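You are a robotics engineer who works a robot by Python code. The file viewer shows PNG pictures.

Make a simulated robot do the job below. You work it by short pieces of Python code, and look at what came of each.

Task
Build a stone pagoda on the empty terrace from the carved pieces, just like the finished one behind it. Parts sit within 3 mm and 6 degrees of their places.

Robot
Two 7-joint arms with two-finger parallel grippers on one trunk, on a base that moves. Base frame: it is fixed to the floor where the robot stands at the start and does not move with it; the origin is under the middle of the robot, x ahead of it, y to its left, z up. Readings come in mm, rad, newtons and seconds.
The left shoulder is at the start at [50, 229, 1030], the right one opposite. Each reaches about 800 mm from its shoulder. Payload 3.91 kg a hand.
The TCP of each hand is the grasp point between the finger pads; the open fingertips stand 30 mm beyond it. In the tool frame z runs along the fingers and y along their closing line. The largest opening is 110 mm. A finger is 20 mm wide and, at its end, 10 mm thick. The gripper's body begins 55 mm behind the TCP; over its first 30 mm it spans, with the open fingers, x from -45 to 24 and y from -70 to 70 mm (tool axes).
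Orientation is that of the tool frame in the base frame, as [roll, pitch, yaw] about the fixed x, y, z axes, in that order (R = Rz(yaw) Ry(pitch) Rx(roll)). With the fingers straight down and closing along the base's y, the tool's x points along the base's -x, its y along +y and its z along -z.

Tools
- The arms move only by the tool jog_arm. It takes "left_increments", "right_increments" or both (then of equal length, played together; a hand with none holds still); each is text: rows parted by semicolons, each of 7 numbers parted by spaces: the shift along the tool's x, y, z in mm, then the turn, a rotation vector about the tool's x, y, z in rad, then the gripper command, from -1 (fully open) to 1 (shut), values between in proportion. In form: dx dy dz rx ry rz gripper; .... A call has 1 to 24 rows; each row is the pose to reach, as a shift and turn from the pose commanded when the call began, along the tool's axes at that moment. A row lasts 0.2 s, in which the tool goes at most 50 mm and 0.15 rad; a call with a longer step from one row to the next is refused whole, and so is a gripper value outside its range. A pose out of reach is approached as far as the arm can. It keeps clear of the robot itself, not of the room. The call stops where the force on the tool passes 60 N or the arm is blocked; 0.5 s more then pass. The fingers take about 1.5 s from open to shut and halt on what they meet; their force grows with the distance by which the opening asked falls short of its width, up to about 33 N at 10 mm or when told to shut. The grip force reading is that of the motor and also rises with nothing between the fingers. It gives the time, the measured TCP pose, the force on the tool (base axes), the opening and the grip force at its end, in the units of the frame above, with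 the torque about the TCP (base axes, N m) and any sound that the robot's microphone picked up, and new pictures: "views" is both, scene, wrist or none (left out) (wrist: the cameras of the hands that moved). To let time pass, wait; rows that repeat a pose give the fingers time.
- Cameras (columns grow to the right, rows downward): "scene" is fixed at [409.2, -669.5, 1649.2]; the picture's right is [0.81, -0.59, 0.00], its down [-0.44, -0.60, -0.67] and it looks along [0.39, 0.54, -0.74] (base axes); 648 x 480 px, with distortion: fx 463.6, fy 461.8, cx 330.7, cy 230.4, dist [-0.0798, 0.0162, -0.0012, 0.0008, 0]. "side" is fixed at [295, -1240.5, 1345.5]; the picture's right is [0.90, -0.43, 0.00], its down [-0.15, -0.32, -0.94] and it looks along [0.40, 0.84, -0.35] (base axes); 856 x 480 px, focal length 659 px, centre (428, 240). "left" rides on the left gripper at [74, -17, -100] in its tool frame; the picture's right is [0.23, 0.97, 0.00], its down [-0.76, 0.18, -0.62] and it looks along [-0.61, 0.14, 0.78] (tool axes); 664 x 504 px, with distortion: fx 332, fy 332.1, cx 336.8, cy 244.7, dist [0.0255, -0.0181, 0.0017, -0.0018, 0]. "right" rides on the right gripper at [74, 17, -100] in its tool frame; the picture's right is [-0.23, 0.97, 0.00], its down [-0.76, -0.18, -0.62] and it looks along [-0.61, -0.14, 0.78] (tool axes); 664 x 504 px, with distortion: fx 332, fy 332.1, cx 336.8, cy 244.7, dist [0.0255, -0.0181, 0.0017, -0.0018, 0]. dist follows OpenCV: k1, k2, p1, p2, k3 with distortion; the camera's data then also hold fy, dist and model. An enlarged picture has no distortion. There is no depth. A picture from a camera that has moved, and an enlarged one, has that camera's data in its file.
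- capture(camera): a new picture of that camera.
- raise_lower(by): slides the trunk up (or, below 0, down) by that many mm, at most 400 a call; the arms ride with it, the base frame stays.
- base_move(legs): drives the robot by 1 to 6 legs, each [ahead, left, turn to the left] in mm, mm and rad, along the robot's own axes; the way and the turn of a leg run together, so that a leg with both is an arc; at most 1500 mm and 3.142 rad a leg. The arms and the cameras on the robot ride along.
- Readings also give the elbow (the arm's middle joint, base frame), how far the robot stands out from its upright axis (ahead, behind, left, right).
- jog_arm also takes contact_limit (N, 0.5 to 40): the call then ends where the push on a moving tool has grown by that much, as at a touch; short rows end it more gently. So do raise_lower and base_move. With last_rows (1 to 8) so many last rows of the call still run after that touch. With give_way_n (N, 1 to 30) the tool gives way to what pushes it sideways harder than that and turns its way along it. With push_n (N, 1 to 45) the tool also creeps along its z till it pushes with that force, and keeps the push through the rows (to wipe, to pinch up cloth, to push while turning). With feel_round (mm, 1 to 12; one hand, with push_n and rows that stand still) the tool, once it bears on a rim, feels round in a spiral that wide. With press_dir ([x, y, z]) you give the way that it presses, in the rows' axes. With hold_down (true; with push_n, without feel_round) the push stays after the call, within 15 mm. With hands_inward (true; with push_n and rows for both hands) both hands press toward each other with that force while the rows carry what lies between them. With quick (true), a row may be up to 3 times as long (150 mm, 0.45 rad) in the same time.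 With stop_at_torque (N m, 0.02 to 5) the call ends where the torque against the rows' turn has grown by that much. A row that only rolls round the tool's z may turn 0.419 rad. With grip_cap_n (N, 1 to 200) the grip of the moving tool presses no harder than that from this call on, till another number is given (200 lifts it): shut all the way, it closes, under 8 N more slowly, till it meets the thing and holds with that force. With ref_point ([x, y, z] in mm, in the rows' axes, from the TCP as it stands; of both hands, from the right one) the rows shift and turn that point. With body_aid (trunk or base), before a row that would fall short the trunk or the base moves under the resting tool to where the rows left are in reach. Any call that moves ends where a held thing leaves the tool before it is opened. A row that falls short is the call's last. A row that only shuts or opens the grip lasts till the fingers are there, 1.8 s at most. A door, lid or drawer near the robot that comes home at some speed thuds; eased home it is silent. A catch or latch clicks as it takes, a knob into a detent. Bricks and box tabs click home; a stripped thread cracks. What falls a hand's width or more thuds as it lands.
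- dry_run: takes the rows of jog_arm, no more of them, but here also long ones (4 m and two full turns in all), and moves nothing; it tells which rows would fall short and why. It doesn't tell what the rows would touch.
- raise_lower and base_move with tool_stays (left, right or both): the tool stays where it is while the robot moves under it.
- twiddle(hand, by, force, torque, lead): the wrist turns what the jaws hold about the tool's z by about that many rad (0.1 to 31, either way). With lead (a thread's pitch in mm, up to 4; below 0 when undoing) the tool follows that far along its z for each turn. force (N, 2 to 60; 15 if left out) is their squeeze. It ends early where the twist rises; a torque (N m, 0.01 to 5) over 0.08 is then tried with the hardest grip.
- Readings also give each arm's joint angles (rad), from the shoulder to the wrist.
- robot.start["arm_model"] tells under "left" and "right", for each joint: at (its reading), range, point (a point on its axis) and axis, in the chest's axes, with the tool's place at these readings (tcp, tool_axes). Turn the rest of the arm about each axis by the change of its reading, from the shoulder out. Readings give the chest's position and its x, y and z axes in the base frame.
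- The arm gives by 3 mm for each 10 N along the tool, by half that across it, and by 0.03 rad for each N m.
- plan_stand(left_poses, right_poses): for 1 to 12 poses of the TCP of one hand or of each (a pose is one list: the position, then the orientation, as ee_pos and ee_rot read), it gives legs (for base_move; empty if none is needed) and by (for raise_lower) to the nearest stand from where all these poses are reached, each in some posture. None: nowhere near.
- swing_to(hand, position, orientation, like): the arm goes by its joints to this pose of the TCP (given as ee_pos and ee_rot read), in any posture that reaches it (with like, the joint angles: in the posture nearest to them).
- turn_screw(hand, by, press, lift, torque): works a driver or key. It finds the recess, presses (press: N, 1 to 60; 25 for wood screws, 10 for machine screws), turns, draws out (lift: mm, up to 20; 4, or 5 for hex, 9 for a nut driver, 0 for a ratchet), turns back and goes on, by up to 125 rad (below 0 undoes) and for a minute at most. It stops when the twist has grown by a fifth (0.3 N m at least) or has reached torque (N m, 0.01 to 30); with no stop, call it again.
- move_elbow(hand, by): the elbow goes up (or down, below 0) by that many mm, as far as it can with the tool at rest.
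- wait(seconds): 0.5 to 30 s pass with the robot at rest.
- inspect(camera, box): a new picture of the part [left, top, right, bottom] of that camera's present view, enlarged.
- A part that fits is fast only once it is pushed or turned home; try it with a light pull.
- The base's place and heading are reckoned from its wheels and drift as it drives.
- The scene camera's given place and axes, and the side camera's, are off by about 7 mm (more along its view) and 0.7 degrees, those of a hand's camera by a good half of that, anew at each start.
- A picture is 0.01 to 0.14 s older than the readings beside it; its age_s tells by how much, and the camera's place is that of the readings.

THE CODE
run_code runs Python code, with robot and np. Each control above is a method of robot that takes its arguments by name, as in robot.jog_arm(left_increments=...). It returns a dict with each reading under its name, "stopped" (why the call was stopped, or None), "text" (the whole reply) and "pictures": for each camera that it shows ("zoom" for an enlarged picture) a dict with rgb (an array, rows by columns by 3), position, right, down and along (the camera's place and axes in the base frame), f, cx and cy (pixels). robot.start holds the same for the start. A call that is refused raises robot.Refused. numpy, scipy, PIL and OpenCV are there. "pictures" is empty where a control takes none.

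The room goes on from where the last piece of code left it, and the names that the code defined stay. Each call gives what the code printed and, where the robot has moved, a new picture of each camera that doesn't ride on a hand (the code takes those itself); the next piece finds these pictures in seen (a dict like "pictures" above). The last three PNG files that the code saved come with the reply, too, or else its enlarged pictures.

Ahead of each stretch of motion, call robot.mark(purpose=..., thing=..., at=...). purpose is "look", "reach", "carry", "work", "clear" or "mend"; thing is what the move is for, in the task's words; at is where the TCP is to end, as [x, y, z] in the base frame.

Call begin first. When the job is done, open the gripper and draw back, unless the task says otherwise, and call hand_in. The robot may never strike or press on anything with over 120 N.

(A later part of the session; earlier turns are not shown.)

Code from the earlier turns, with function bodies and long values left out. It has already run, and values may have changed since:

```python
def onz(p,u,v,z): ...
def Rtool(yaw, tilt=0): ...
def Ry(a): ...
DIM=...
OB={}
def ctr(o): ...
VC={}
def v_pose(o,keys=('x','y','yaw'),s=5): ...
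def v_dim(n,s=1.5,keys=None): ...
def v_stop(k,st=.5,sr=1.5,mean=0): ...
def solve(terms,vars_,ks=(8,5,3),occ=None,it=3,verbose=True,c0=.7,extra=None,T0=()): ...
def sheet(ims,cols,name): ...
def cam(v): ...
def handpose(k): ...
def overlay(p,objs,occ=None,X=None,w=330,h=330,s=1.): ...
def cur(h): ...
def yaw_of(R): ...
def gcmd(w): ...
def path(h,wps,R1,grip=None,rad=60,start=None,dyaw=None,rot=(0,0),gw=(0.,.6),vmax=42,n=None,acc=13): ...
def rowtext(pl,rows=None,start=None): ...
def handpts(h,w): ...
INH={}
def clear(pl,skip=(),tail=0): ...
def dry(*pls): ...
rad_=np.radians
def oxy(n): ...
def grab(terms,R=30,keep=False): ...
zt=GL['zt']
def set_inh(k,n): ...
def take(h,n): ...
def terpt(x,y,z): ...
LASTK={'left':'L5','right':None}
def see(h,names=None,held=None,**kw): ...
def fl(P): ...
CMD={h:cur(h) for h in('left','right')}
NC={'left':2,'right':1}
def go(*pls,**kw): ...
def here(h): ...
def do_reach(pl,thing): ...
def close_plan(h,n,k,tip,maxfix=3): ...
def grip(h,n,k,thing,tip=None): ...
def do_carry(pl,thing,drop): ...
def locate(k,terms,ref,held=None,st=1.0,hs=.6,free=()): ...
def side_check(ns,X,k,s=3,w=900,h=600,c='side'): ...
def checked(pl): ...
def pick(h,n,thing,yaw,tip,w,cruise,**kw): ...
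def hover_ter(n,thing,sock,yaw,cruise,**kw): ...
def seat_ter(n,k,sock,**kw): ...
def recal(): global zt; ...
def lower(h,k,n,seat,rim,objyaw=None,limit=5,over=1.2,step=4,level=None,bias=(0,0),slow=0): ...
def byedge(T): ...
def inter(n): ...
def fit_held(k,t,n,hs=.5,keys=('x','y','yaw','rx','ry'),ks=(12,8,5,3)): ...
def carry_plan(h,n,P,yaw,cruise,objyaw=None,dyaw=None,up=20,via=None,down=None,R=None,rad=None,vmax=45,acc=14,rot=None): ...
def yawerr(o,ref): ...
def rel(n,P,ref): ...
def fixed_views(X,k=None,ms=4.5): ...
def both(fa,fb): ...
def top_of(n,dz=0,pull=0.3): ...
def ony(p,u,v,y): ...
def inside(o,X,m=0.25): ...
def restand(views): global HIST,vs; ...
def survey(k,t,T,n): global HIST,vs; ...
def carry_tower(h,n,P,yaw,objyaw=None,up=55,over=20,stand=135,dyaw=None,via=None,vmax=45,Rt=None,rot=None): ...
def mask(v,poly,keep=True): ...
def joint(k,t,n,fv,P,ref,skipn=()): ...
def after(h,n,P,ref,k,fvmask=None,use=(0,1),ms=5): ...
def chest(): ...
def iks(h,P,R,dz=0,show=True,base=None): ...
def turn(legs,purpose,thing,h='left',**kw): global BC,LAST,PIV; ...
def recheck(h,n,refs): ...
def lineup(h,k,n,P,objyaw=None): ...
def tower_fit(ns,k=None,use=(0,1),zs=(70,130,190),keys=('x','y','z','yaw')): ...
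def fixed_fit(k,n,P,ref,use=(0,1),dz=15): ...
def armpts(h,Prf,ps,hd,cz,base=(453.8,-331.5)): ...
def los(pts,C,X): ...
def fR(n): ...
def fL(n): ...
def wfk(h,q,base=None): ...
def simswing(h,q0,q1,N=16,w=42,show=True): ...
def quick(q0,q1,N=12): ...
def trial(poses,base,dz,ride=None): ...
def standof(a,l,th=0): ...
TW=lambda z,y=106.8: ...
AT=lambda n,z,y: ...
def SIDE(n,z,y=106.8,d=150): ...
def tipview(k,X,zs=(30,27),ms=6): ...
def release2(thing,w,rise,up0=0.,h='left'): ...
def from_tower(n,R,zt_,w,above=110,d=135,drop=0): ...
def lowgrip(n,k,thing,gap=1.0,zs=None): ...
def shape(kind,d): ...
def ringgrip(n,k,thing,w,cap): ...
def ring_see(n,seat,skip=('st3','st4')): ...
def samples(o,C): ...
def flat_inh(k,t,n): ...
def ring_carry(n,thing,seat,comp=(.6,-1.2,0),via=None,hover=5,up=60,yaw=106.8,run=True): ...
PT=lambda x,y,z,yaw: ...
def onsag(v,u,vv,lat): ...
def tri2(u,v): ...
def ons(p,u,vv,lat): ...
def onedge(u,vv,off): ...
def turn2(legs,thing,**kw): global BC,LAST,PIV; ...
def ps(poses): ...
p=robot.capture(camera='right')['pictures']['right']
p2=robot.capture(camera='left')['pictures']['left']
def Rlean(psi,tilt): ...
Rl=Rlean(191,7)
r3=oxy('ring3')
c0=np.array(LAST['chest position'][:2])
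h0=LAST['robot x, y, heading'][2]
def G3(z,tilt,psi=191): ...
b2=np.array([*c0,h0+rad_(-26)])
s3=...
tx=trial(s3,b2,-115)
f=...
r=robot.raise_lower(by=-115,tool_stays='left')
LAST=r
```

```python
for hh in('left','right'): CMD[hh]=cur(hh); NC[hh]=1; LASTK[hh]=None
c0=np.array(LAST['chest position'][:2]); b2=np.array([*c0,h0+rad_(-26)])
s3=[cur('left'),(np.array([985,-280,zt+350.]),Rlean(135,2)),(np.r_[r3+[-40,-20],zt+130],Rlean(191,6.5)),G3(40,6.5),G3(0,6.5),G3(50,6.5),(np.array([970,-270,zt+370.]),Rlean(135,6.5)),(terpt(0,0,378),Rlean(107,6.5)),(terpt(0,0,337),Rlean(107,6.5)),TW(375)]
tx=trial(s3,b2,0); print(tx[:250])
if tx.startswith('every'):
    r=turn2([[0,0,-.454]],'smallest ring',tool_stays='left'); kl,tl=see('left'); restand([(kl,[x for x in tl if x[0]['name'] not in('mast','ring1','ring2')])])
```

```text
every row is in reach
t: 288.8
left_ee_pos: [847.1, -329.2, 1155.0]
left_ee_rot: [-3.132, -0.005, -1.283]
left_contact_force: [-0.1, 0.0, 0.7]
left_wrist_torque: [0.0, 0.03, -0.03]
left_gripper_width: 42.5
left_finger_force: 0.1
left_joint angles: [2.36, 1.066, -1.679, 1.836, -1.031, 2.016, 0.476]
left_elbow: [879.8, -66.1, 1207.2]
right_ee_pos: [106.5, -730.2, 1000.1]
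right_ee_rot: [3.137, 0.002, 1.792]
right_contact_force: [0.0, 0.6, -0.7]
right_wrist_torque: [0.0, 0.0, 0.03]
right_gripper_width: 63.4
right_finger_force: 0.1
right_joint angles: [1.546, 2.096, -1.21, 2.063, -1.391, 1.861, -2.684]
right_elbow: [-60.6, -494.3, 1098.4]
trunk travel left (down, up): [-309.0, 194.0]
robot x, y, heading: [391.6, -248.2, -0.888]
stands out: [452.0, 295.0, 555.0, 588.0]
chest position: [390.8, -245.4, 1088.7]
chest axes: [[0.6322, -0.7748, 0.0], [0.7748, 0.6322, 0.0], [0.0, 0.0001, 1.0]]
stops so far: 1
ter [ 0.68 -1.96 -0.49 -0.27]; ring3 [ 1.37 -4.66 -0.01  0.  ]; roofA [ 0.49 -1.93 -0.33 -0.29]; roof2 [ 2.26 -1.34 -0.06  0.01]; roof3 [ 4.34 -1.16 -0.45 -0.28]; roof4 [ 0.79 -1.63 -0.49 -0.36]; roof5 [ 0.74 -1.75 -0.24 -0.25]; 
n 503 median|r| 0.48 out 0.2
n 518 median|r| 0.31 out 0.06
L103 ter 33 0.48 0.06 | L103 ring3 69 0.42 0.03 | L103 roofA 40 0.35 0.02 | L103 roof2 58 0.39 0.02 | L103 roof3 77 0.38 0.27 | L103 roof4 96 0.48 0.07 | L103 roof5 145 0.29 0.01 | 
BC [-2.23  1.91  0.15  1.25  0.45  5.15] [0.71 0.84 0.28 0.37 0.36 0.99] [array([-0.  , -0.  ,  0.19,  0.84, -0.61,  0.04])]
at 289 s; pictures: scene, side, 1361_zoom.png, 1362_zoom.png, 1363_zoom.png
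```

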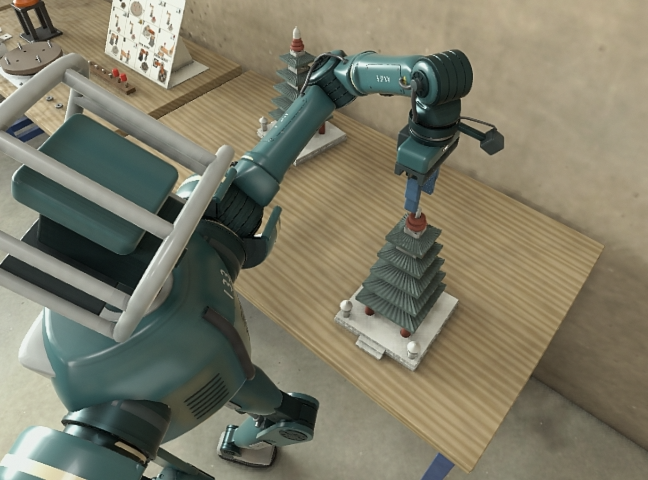

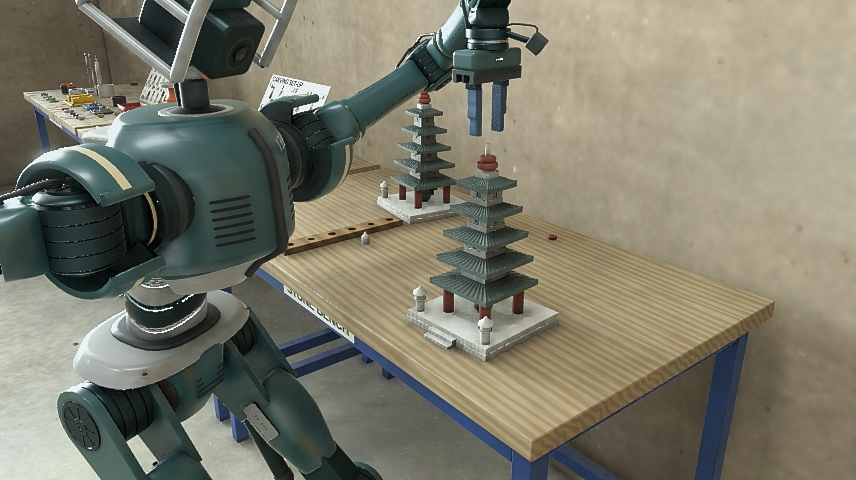

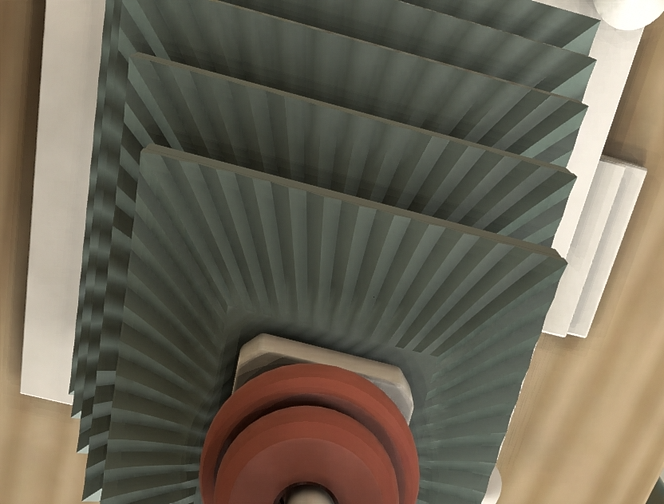

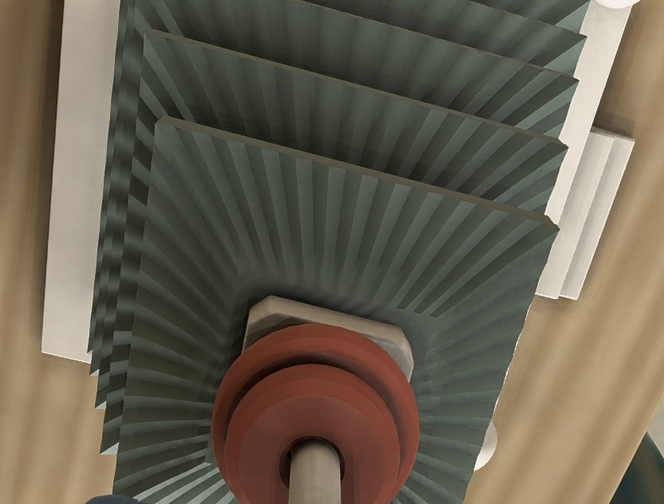

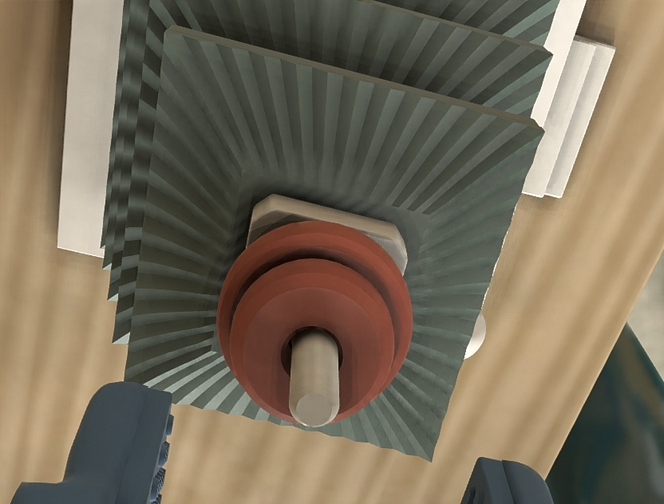

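```python
v0=dict(p=seen['scene'],cam='scene'); v1=dict(p=seen['side'],cam='side')
dep=lambda X:round((X[0]-735)*.981+(X[1]+648)*.194)
for v,px,z in [(v0,(603,245),zt),(v0,(440,154),zt),(v0,(535,375),0),(v0,(646,452),0),(v1,(774,300),zt)]: X=onz(cam(v),*px,z); print(px,X.round(),dep(X))
print('ring3',dep(np.r_[r3,0]))
S=here('left'); TL=6.5; P1,R1=G3(5.5,TL)
pl=path('left',[np.array([985,-290,zt+365.]),P1+[-15,-8,95],P1],R1,grip=gcmd(40),start=S,rad=[(80,110),(110,70)],rot=(15,70),dyaw=rad_(84)); clear(pl)
print(max(dep(x) for P,R,g in pl['rows'] for x in (handpts('left',40)[1]@R.T+P)[::7])); dry(pl)
```

```text
(603, 245) [1395. -496.  781.] 677
(440, 154) [1318.    2.  781.] 698
(535, 375) [1475. -549.    0.] 745
(646, 452) [1553. -976.    0.] 739
(774, 300) [1400. -497.  781.] 682
ring3 583
left 19 rows; near: {'fing-table': (3.9, 18), 'fing-ring3': (9.6, 18), 'fing-mast': (13.5, 1), 'fing-ring2': (34.7, 1.5), 'fing-ring1': (44.7, 1.5)}
670
every row is in reach
at 289 s; pictures: scene, side
```

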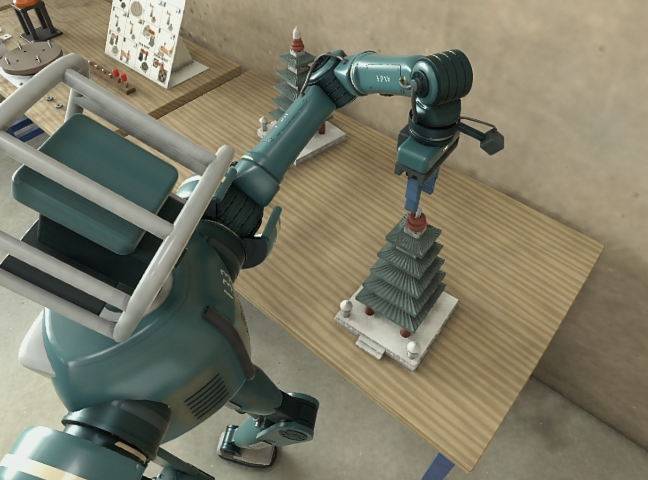

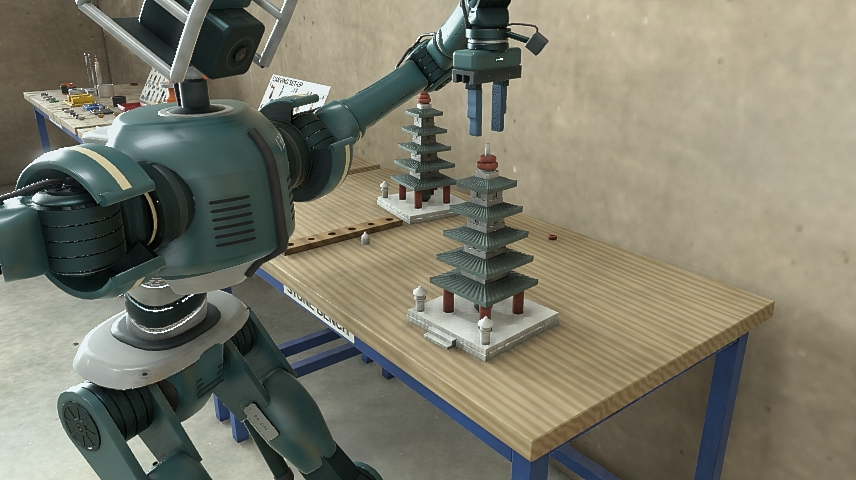

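```python
r=do_reach(pl,'smallest ring'); assert not r['stopped']
k,t=see('left'); T=grab(t); survey(k,t,T,'ring3')
o=OB['ring3']; tu=[x for x in t if x[0]['name']=='ring3']; fv=fixed_views(ctr(o),k,6)
TU,sd=solve(tu+[(v,o) for v in fv],v_pose(o,('x','y'),1)+v_stop(k,1.5,1.2)+v_dim('ring3',.4,('r','rt')),ks=(10,8,5,3),it=2); print(DIM['ring3'],VC[k]); set_inh(k,'ring3')
P,R=handpose(k); print('tip centre',P+29.5*R[:,2]-np.r_[oxy('ring3'),zt])
sheet([overlay(cam(v),[o],v['occ'],ctr(o),664,504,3) for v in fv]+[overlay(cam(v),[o],v['occ']) for v,_ in tu],2,'a.png')
```

```text
left t 293.0 stop None at [1204.54  -39.71  816.23] err [-0.75 -2.47  0.41] mrad [-1.55  1.39 -3.13] F [0.2, 0.2, 0.3] w 40.3 grip 0.2 q [1.585, 1.253, -2.175, 0.522, -1.072, 1.185, 0.274] elbow [892.5, -41.2, 1081.0] chest z 1088.4
["left joints allow a turn about the tool's z of: [3.316, -2.793]", 'stops so far: 1']
   vs tracked aim [-0.75 -2.47  0.41] [-1.55  1.39 -3.13]
ring3 [-1.11 -0.82 -0.94  0.  ]; 
n 110 median|r| 0.91 out 0.28
stop [ 1.68  0.88  3.13 -0.04 -0.08  0.  ]
{(0, '+y'): (7, -0.2), (0, '-x'): (7, -0.4), (0, '-y'): (7, -2.5), (1, '+x'): (10, 1.1), (1, '+y'): (6, 2.1), (1, '-x'): (9, 1.0), (1, '-y'): (11, 1.7), (2, '+x'): (7, 0.3), (2, '+y'): (6, 2.0), (2, '-y'): (7, 0.9), (3, '+y'): (7, 0.3), (3, '-x'): (7, 0.8)}
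ring3 in hand [-0.44 -0.97 38.1 ] lean mrad [110.65  -0.2 ] yaw -11.01
n 353 median|r| 0.29 out 0.1
{'r': np.float64(11.103857299378555), 'rh': 4.5, 'H': 10.17, 'rt': np.float64(8.431718271758507)} [ 0.77  0.67  0.05  0.06 -0.12  0.  ]
ring3 in hand [ 1.32 -1.2  35.2 ] lean mrad [110.71  -0.29] yaw -11.01
tip centre [-1.68 -1.55  5.52]
at 293 s; pictures: scene, side, a.png
```

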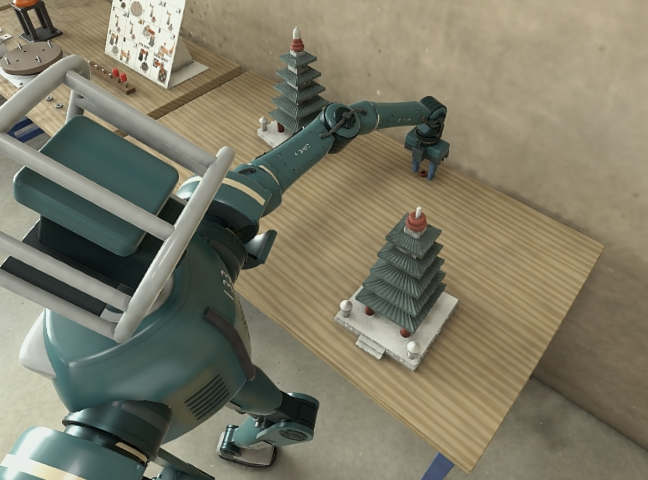

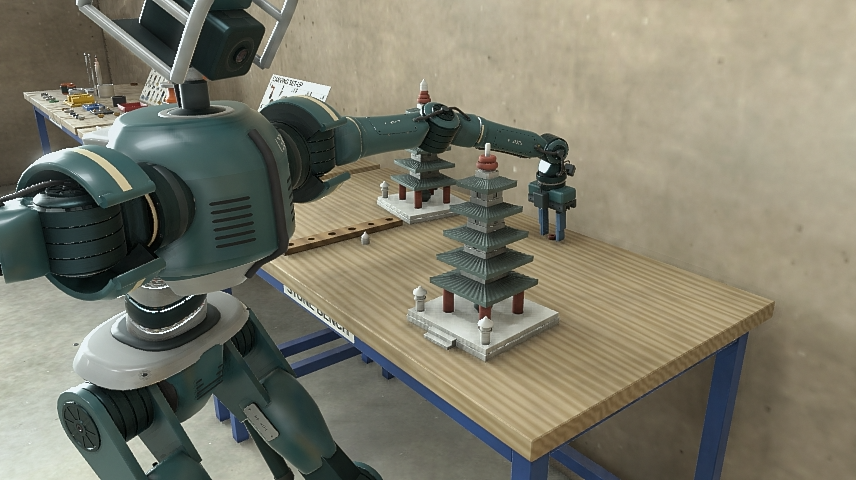

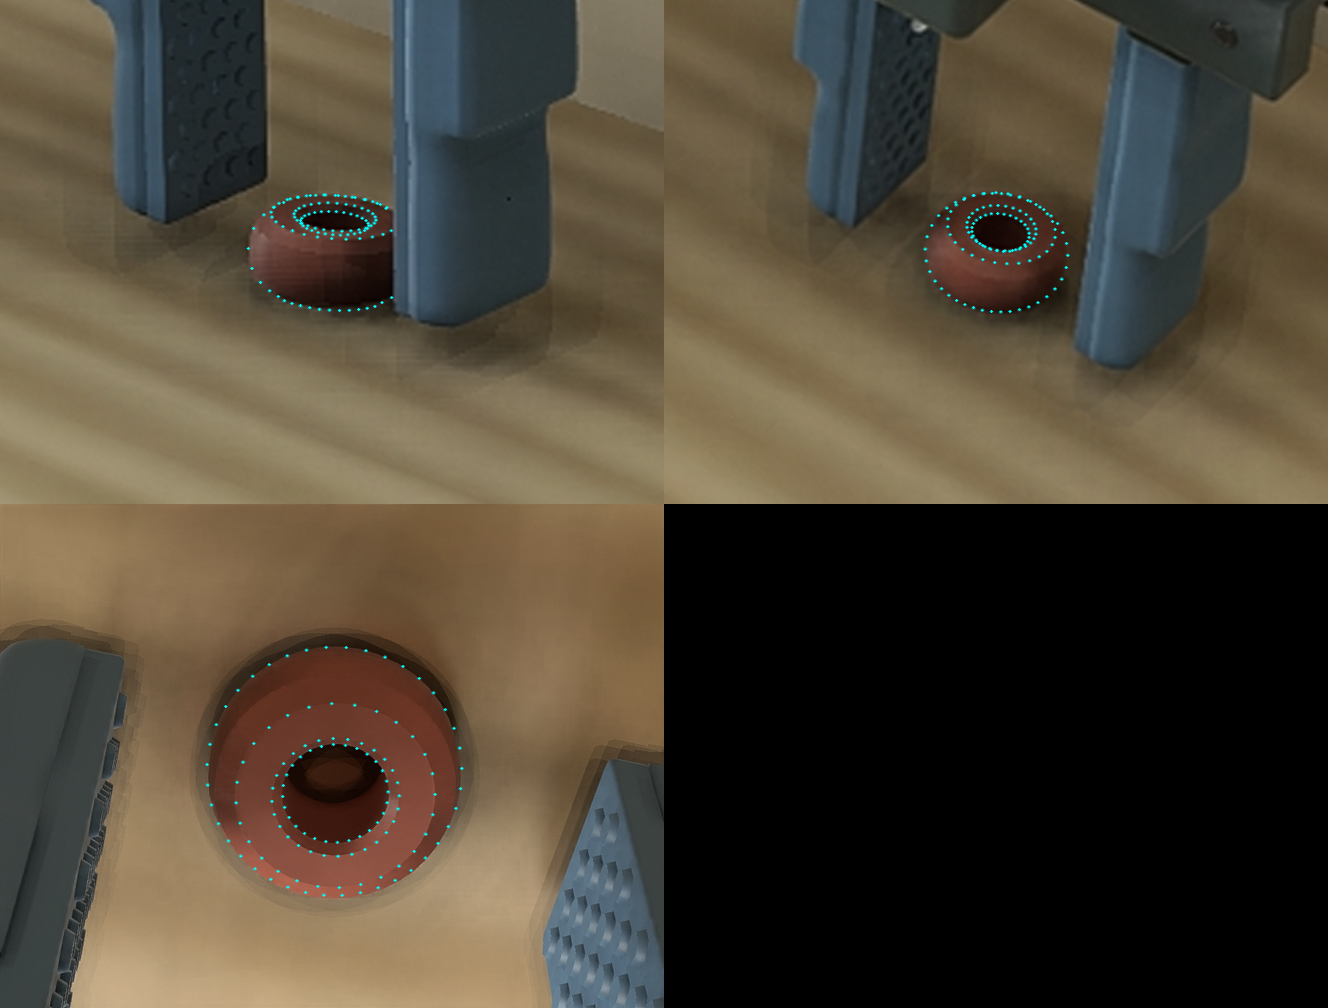

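```python
Pc,Rc=here('left'); P1=Pc+[3.0,1.8,0]; gap=5.52-1.15; g=gcmd(29)
zs=[gap*.45,gap-1.2,gap-.4,gap+.4,gap+1.2,gap+2]; pl=checked(dict(h='left',start=(Pc,Rc),rows=[(P1-[0,0,z],Rc,g) for z in zs]))
robot.mark(purpose='reach',thing='smallest ring',at=fl(P1-[0,0,gap])); r=go(pl,contact_limit=2.5); CMD['left']=(CMD['left'][0],Rc)
k,t=see('left'); T=grab(t); survey(k,t,T,'ring3'); P,R=handpose(k); print('tip centre',P+29.5*R[:,2]-np.r_[oxy('ring3'),zt])
S=here('left'); p=INH['ring3'][0]; P1=S[0]+S[1]@[0,p[1]-.35 if abs(p[1]-.35)>.6 else 0,0]
r=go(dict(h='left',start=S,rows=[(P1,S[1],1.)]),grip_cap_n=12); take('left','ring3'); p=INH['ring3'][0].copy(); p[1]=.3; INH['ring3']=(p,INH['ring3'][1])
k,t=see('left',held='ring3'); fit_held(k,t,'ring3',keys=('x','y')); 
fv=fixed_views(ctr(OB['ring3']),k,6); o=OB['ring3']
sheet([overlay(cam(v),[o],v['occ'],ctr(o),664,504,3) for v in fv]+[overlay(cam(v),[o],v['occ']) for v,_ in t if v['name']=='ring3'],2,'a.png')
```

```text
left t 294.8 stop stopped in row 6 (left hand): the force on the tool changed by as much as was asked; the commanded pose now lies on the row's line, as far along as the tool got at [1208.81  -35.18  810.54] err [0.9  1.49 0.88] mrad [-1.35  3.64  0.44] F [0.5, -0.9, -0.4] w 29.3 grip 0.0 q [1.503, 1.204, -2.147, 0.414, -1.002, 1.197, 0.213] elbow [899.2, -57.2, 1065.1] chest z 1088.4
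["left joints allow a turn about the tool's z of: [3.142, -2.793]", 'stops so far: 1', "stopped in row 6 (left hand): the force on the tool changed by as much as was asked; the commanded pose now lies on the row's line, as far along as the tool got"]
ring3 [-0.23  0.06  0.27  0.  ]; 
n 118 median|r| 0.46 out 0.1
stop [ 0.17 -0.05 -0.27  0.03 -0.06  0.  ]
{(0, '+x'): (7, -0.0), (0, '+y'): (7, -0.3), (0, '-x'): (7, -0.9), (0, '-y'): (7, -0.7), (1, '+x'): (9, -0.3), (1, '+y'): (11, 0.2), (1, '-x'): (8, -3.2), (1, '-y'): (10, -0.0), (2, '+x'): (7, -0.0), (2, '+y'): (7, -0.8), (2, '-x'): (7, 0.2), (2, '-y'): (6, 0.1), (3, '+y'): (7, 0.5), (3, '-x'): (7, 0.7), (3, '-y'): (6, 0.6)}
ring3 in hand [-2.72  0.6  29.49] lean mrad [109.53   0.6 ] yaw -11.01
tip centre [2.54 1.1  0.28]
left t 296.1 stop None at [1208.81  -35.18  810.54] err [0. 0. 0.] mrad [-1.35  3.64  0.44] F [0.1, 0.2, 0.6] w 21.0 grip 9.6 q [1.503, 1.206, -2.147, 0.414, -1.002, 1.197, 0.215] elbow [899.2, -57.2, 1065.1] chest z 1088.4
["left joints allow a turn about the tool's z of: [3.142, -2.793]", 'stops so far: 1']
   vs tracked aim [0. 0. 0.] [-1.35  3.64  0.44]
n 105 median|r| 0.47 out 0.1
ring3 in hand [-2.67  0.2  29.29] lean mrad [109.53   0.6 ] yaw -11.01
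at 296 s; pictures: scene, side, a.png
```

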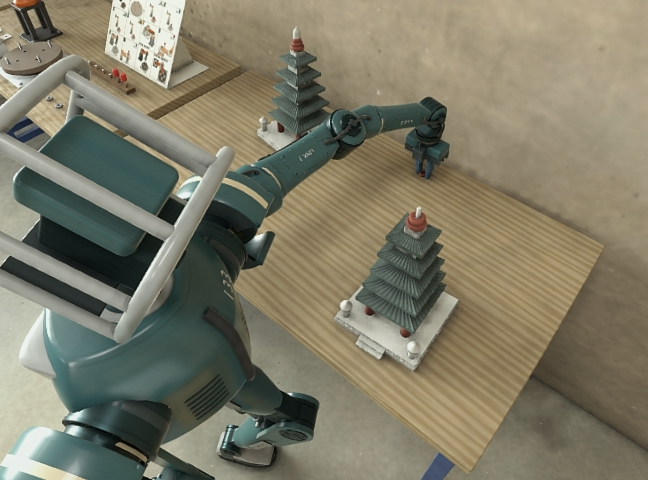

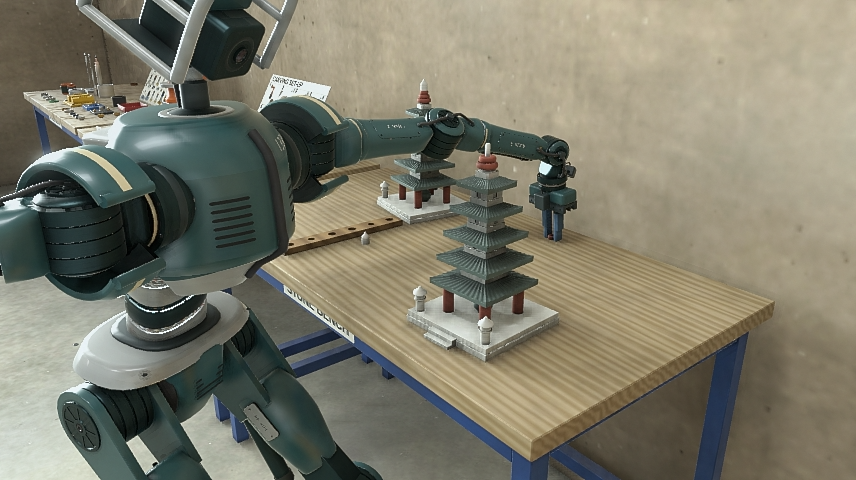

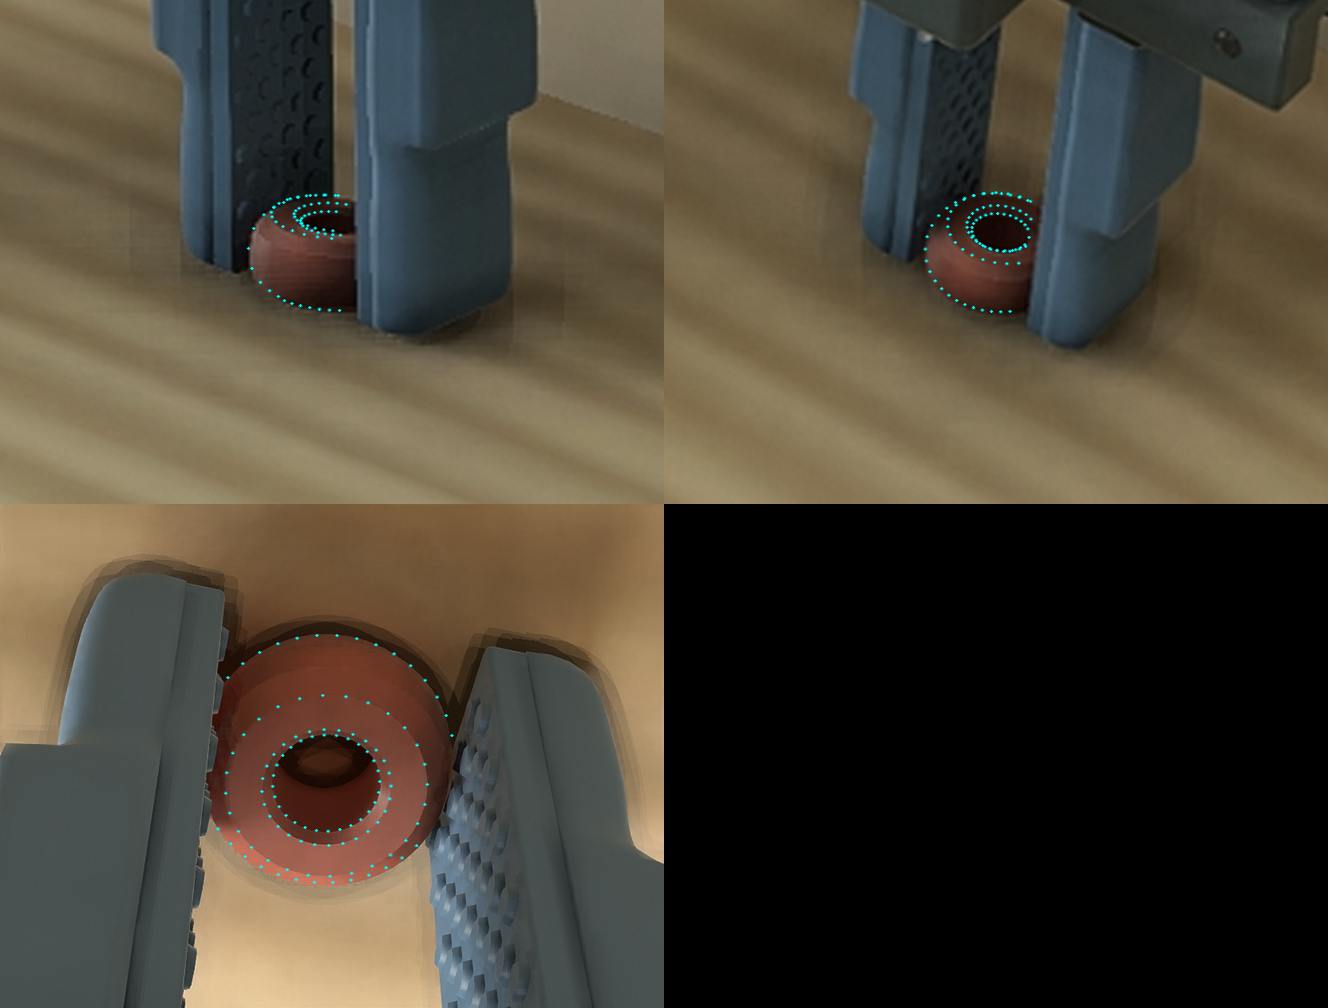

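```python
V=tower_fit(['roof5','mast','ring1','ring2'],None,zs=(300,),keys=('x','y','z'))
axis=np.r_[oxy('mast'),0]; seat=axis+[0,0,OB['ring2']['z']+10.1]; print(seat-terpt(0,0,0))
pl=ring_carry('ring3','smallest ring',seat,comp=(0,0,0),hover=6,run=False)
print(np.degrees(yaw_of(pl['rows'][-1][1]))); iks('left',*pl['rows'][-1][:2])
```

```text
n 805 median|r| 0.36 out 0.08
   roof5 [ -0.52  -0.33 255.69   0.     0.    -0.37]
   mast [ -0.45  -0.67 272.77   0.     0.    -3.47]
   ring1 [  -0.59   -0.37  287.41    0.      0.   -292.58]
   ring2 [  -0.16   -0.37  297.4     0.      0.   -292.58]
[ -0.45  -0.67 307.5 ]
left 19 rows; near: {'fing-table': (5.9, 0), 'held-table': (7.5, 0), 'held-mast': (8.1, 18), 'fing-mast': (9.3, 18), 'fing-ring2': (26.8, 18), 'held-ring2': (28.4, 18), 'fing-ring1': (36.8, 18), 'held-ring1': (38.9, 18)}
[2, 5, 8, 12, 33, 40, 40, 40, 40, 40, 40, 40, 40, 40, 40, 40, 40, 37, 27, 16, 6]
106.79810164575935
  psi 50 [ 0.05  2.46  0.28  1.91 -0.64  1.41  0.03] 0.1
  psi 80 [ 2.84  1.04 -2.28  1.91 -0.94  1.71  0.33] 0.12
  psi 90 [ 2.59  1.11 -1.96  1.91 -1.02  1.83  0.41] 0.17
  psi 100 [ 2.27  1.14 -1.56  1.91 -1.09  1.96  0.49] 0.05
at 296 s; pictures: scene, side, 1384_zoom.png, 1385_zoom.png, 1386_zoom.png
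```

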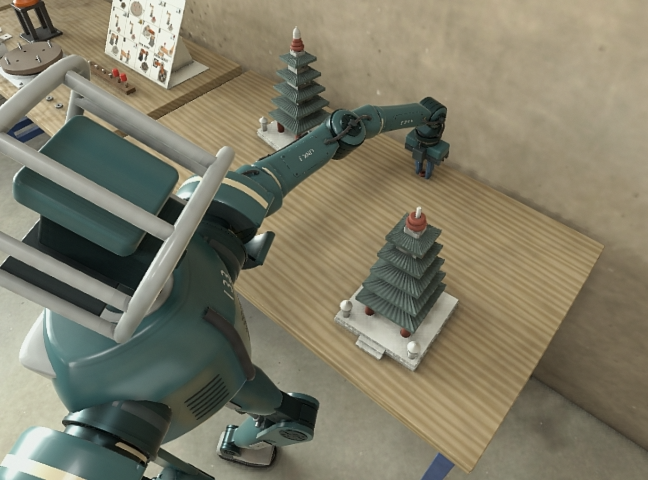

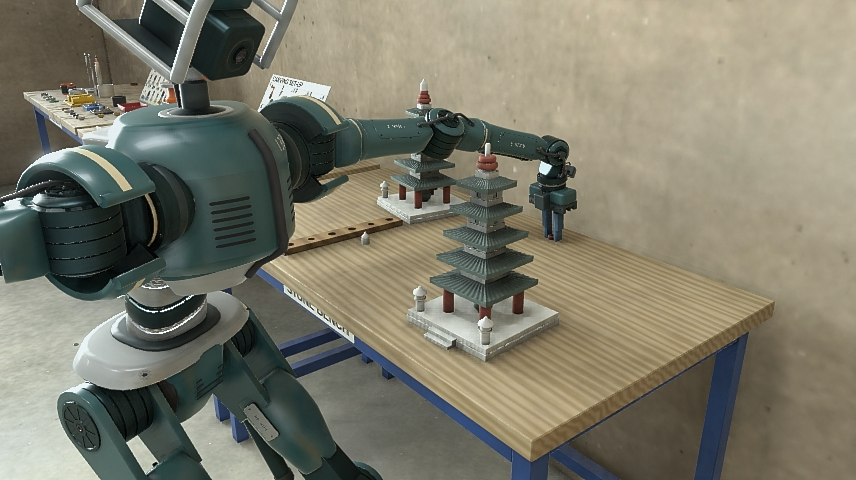

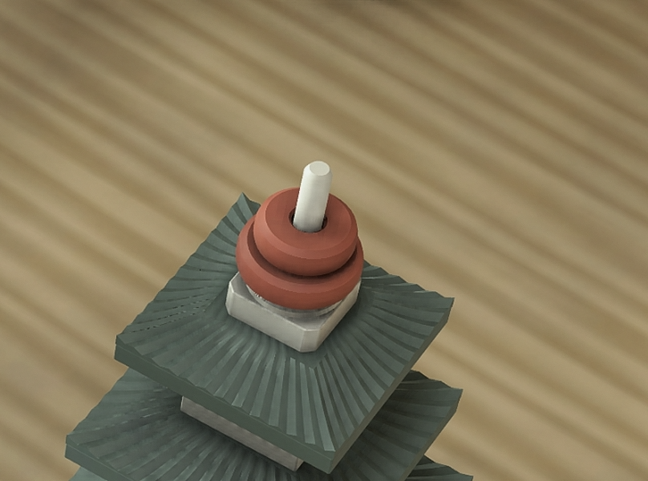

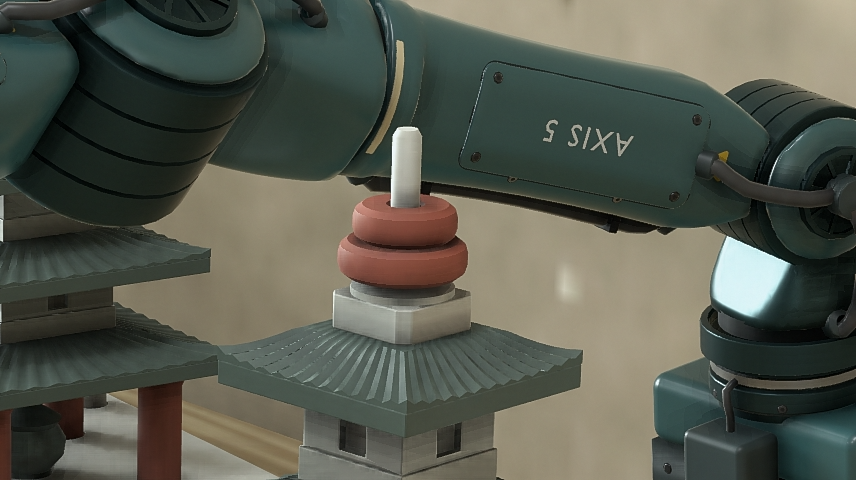

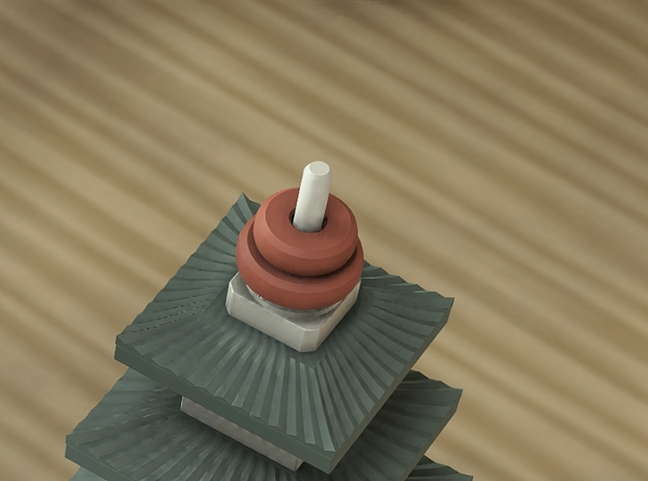

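```python
Pe,Re,g=pl['rows'][-1]; tx=robot.dry_run(left_increments=rowtext(dict(pl,rows=pl['rows']+[(Pe-[0,0,28],Re,g),(Pe+[0,0,14],Re,g)])))['text']; print(tx); assert tx.startswith('every')
r=do_carry(pl,'smallest ring',27); assert not r['stopped']
k,t,fv=ring_see('ring3',seat)
```

```text
every row is in reach
left t 300.8 stop None at [ 843.17 -329.88 1143.33] err [-2.72 -1.77 -1.71] mrad [-0.56 -1.33 -3.17] F [-0.7, -0.1, -0.1] w 21.3 grip 10.2 q [2.59, 1.101, -1.957, 1.911, -1.016, 1.827, 0.417] elbow [865.4, -36.9, 1218.5] chest z 1088.8
["left joints allow a turn about the tool's z of: [3.491, -2.618]", 'stops so far: 1']
   vs tracked aim [-2.72 -1.77 -1.71] [-0.56 -1.33 -3.17]
n 110 median|r| 0.56 out 0.11
ring3 in hand [-2.88  0.22 29.48] lean mrad [114.5    1.49] yaw -11.01
ter [-1.22 -0.36 -0.14  0.04]; L2 [-1.08 -0.28 -0.43  0.  ]; mast [-1.23 -0.17  0.3  -0.09]; ring1 [-1.24  0.12 -0.32  0.  ]; ring2 [-1.42  0.42 -1.34  0.  ]; roofA [-1.41 -0.31 -0.17  0.04]; roof2 [0.21 0.2  0.04 0.11]; roof3 [ 1.89  0.57 -0.    0.02]; roof4 [-1.   -0.46 -0.16 -0.1 ]; roof5 [-1.25 -0.16  0.24  0.04]; 
n 741 median|r| 0.35 out 0.08
hand cam  [-2.49 -1.33 26.2   6.18 -0.38 99.08] stop [ 1.25 -0.03  0.09  1.02  0.13 -0.65] [0.04 0.05 0.14]
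n 69 median|r| 0.31 out 0.04
fixed     [-3.06 -1.11 25.57  5.61 -0.21 99.08] [0.26 0.29 0.12]
n 922 median|r| 0.37 out 0.09
joint     [-2.94 -1.03 25.6   8.55 24.13 99.08] stop [ 1.24 -0.02  0.09  0.98  0.06 -0.69] [0.09 0.1  0.08]
ring3 in hand [-3.35  0.56 30.04] lean mrad [123.75 -21.38] yaw -11.02
vs aim [-1.55 -0.94 -0.14] [ 1.29 -0.59 -2.1 ]
at 301 s; pictures: scene, side, a.png
```

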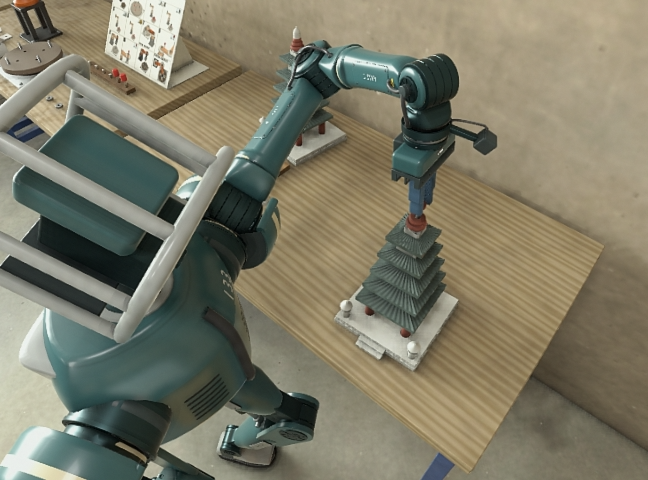

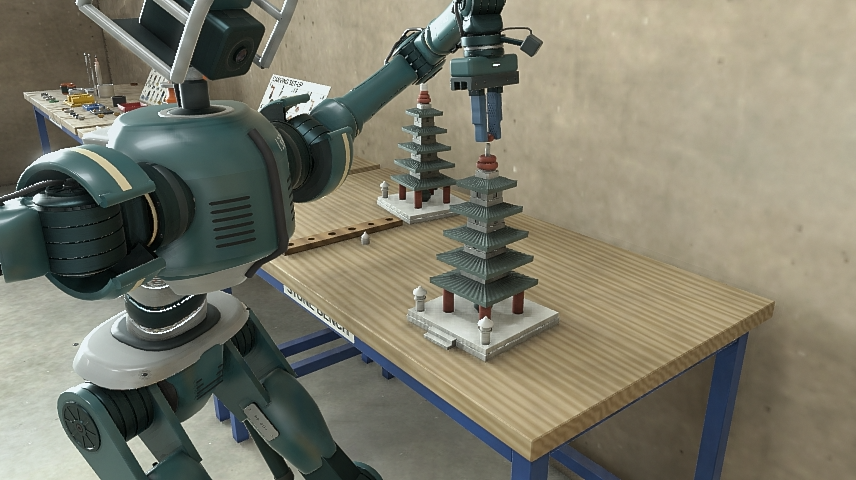

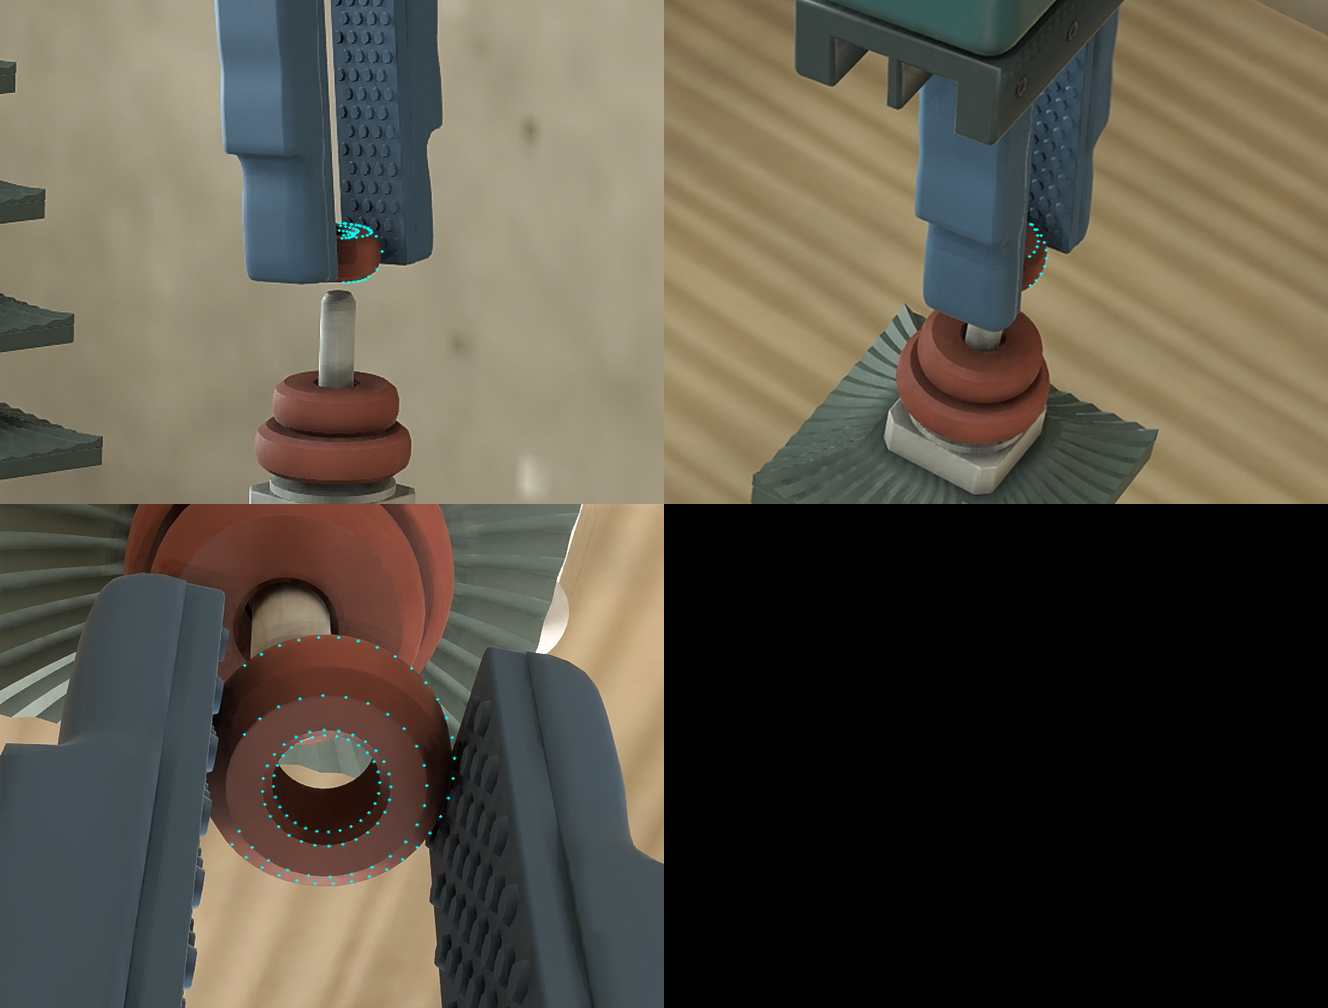

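```python
r=lineup('left',k,'ring3',seat+[-.05,.15,23.6])
k,t,fv=ring_see('ring3',seat)
```

```text
shift [ 2.89  1.18 -2.  ]
left t 301.5 stop None at [ 846.66 -327.76 1142.84] err [0.33 0.7  0.5 ] mrad [-1.66 -0.3  -0.02] F [0.6, -0.9, 0.6] w 21.3 grip 9.7 q [2.587, 1.112, -1.957, 1.909, -1.025, 1.831, 0.407] elbow [862.1, -37.7, 1216.1] chest z 1088.8
["left joints allow a turn about the tool's z of: [3.491, -2.618]", 'stops so far: 1']
   vs tracked aim [-1.21 -0.25  0.36] [-0.37 -0.89 -2.11]
n 110 median|r| 0.58 out 0.14
ring3 in hand [-3.02  0.3  29.61] lean mrad [119.38  -2.79] yaw -11.02
ter [-1.14  0.1   0.04  0.09]; L2 [-1.01  0.05 -0.38  0.  ]; mast [-1.37 -0.2   0.29 -0.02]; ring1 [-1.35  0.09 -0.41  0.  ]; ring2 [-1.56  0.33 -1.26  0.  ]; roofA [-1.39 -0.01 -0.09  0.05]; roof2 [ 0.62  0.55 -0.02  0.1 ]; roof3 [ 2.73  0.99 -0.24  0.04]; roof4 [-1.03 -0.35 -0.21 -0.12]; roof5 [-1.3  -0.16  0.31  0.04]; 
n 733 median|r| 0.34 out 0.09
hand cam  [ 0.94  0.58 24.23  9.57  5.15 98.9 ] stop [ 1.36  0.11  0.09 -0.5   0.52 -0.85] [0.04 0.05 0.14]
n 69 median|r| 0.33 out 0.09
fixed     [ 0.33  0.75 23.57  8.99  5.3  98.9 ] [0.29 0.33 0.13]
n 914 median|r| 0.38 out 0.11
joint     [ 0.47  0.9  23.53 11.59 28.5  98.9 ] stop [ 1.34  0.11  0.08 -0.52  0.45 -0.87] [0.08 0.1  0.08]
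ring3 in hand [-3.53  0.66 30.26] lean mrad [127.94 -24.64] yaw -11.03
vs aim [-0.53 -0.24 -0.08] [ 1.31 -0.29 -1.67]
at 302 s; pictures: scene, side, a.png
```

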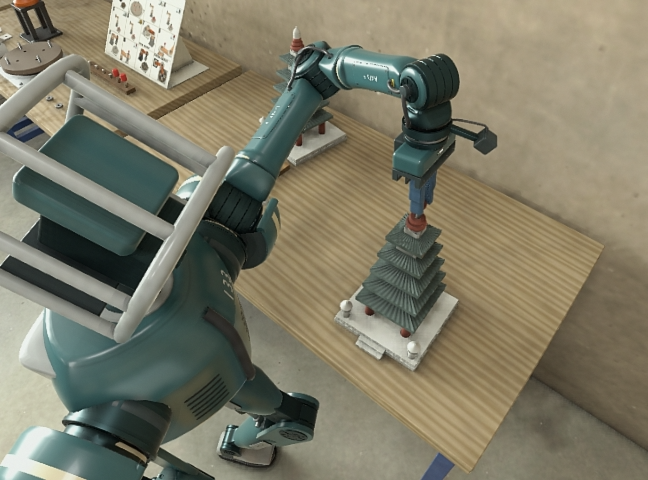

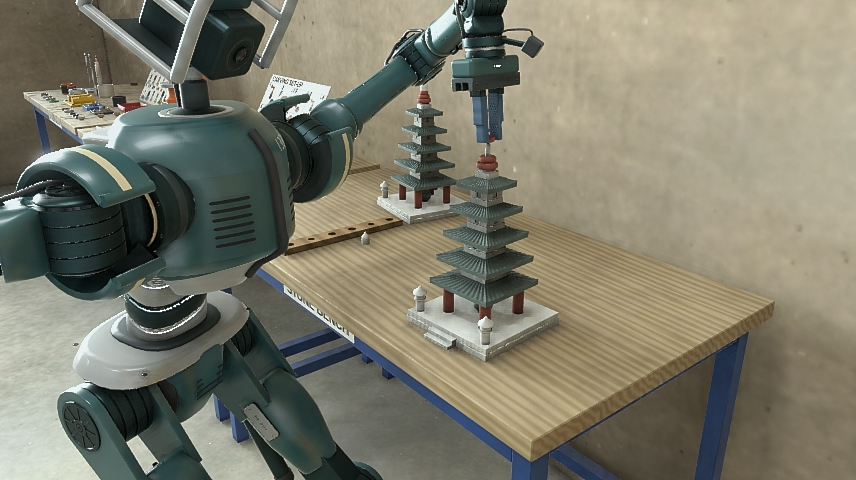

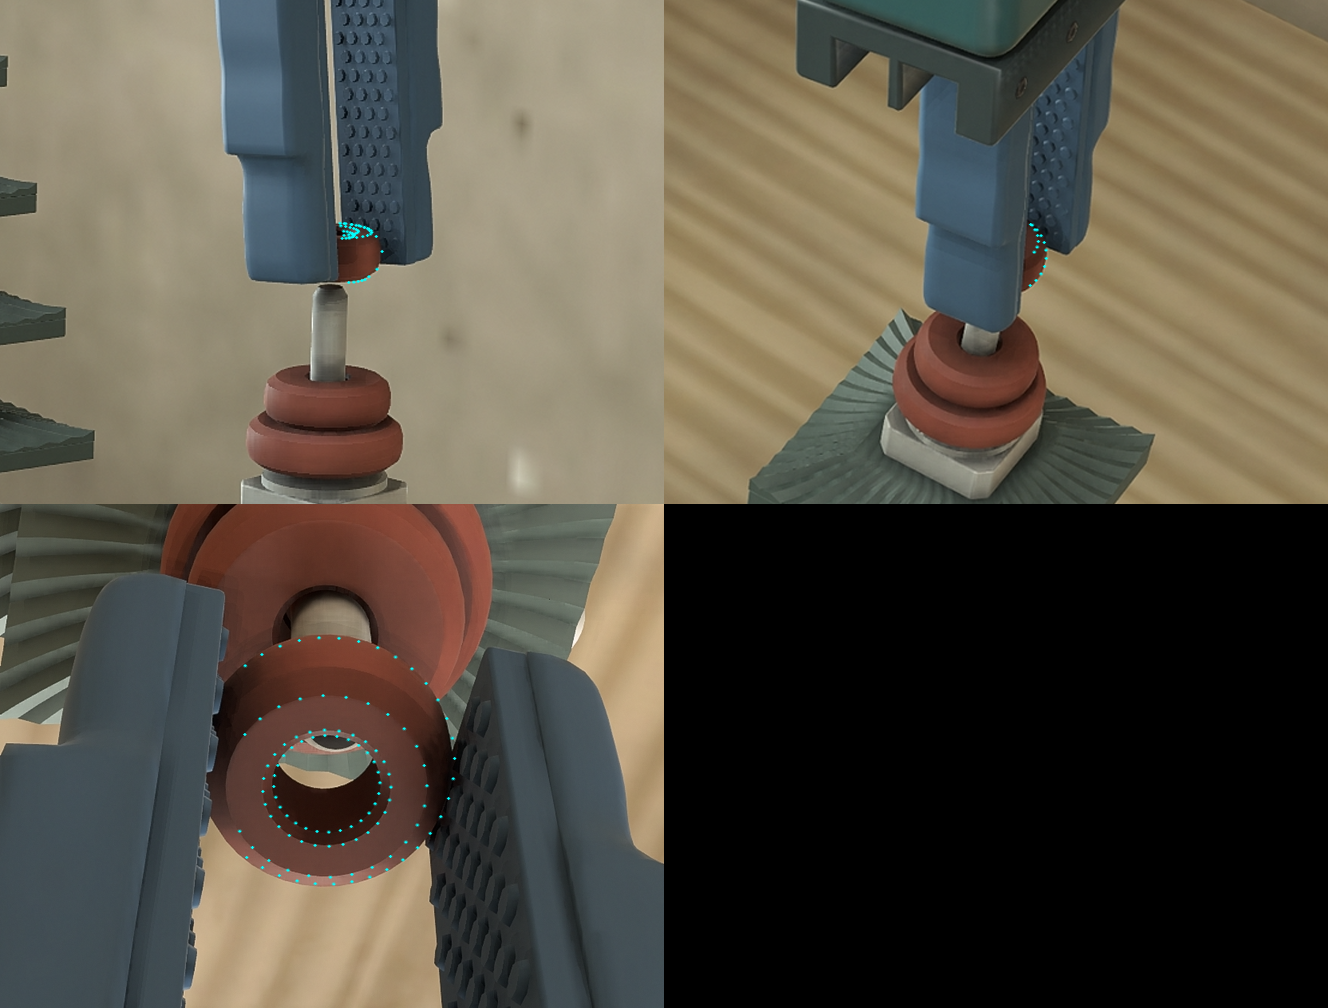

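```python
r=lower('left',k,'ring3',seat,21.1,objyaw=None,limit=4,over=1.0,step=4.5,level=False,bias=(-.1,.35),slow=2)
k,t,fv=ring_see('ring3',seat,skip=('st3','st4','mast','ring1','ring2'))
```

```text
shift [ -0.57  -0.55 -23.53] turn mrad [0. 0. 0.]
left t 303.8 stop None at [ 847.66 -329.43 1118.23] err [ 1.24 -1.04  0.26] mrad [-1.29 -1.28  2.3 ] F [-0.1, 0.9, 2.5] w 21.3 grip 9.2 q [2.581, 1.141, -2.004, 1.965, -1.054, 1.778, 0.412] elbow [866.1, -32.5, 1203.8] chest z 1087.9
["left joints allow a turn about the tool's z of: [3.491, -2.618]", 'stops so far: 1']
   vs tracked aim [ 0.72 -1.25  0.18] [ 0.03 -1.58  0.63]
n 89 median|r| 0.45 out 0.17
ring3 in hand [-2.94  0.31 29.49] lean mrad [116.14  -4.01] yaw -11.01
ter [-0.12 -0.18 -0.28  0.16]; L2 [ 0.12 -0.14 -0.5   0.  ]; roofA [-0.41 -0.21 -0.31  0.1 ]; roof2 [ 1.25  0.27 -0.25  0.16]; roof3 [-0.22 -0.35 -0.06  0.08]; roof4 [-0.25 -0.05 -0.45 -0.  ]; roof5 [-0.34 -0.29 -0.06  0.07]; 
n 595 median|r| 0.3 out 0.06
hand cam  [ 1.29  0.02  0.72  5.41  4.87 99.86] stop [ 0.39  0.25  0.52 -0.38  0.74 -1.52] [0.06 0.07 0.16]
n 59 median|r| 0.38 out 0.08
fixed     [ 1.13  0.25 -0.05  5.08  4.85 99.86] [0.31 0.32 0.17]
n 732 median|r| 0.32 out 0.06
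joint     [ 1.23  0.17 -0.11 -7.44 -3.87 99.86] stop [ 0.38  0.27  0.4  -0.49  0.7  -1.59] [0.13 0.11 0.12]
ring3 in hand [-3.16  0.32 30.18] lean mrad [101.53   0.68] yaw -10.99
vs aim [ 0.37 -0.11  0.69] [ 0.55 -0.78 -0.78]
at 304 s; pictures: scene, side, a.png
```

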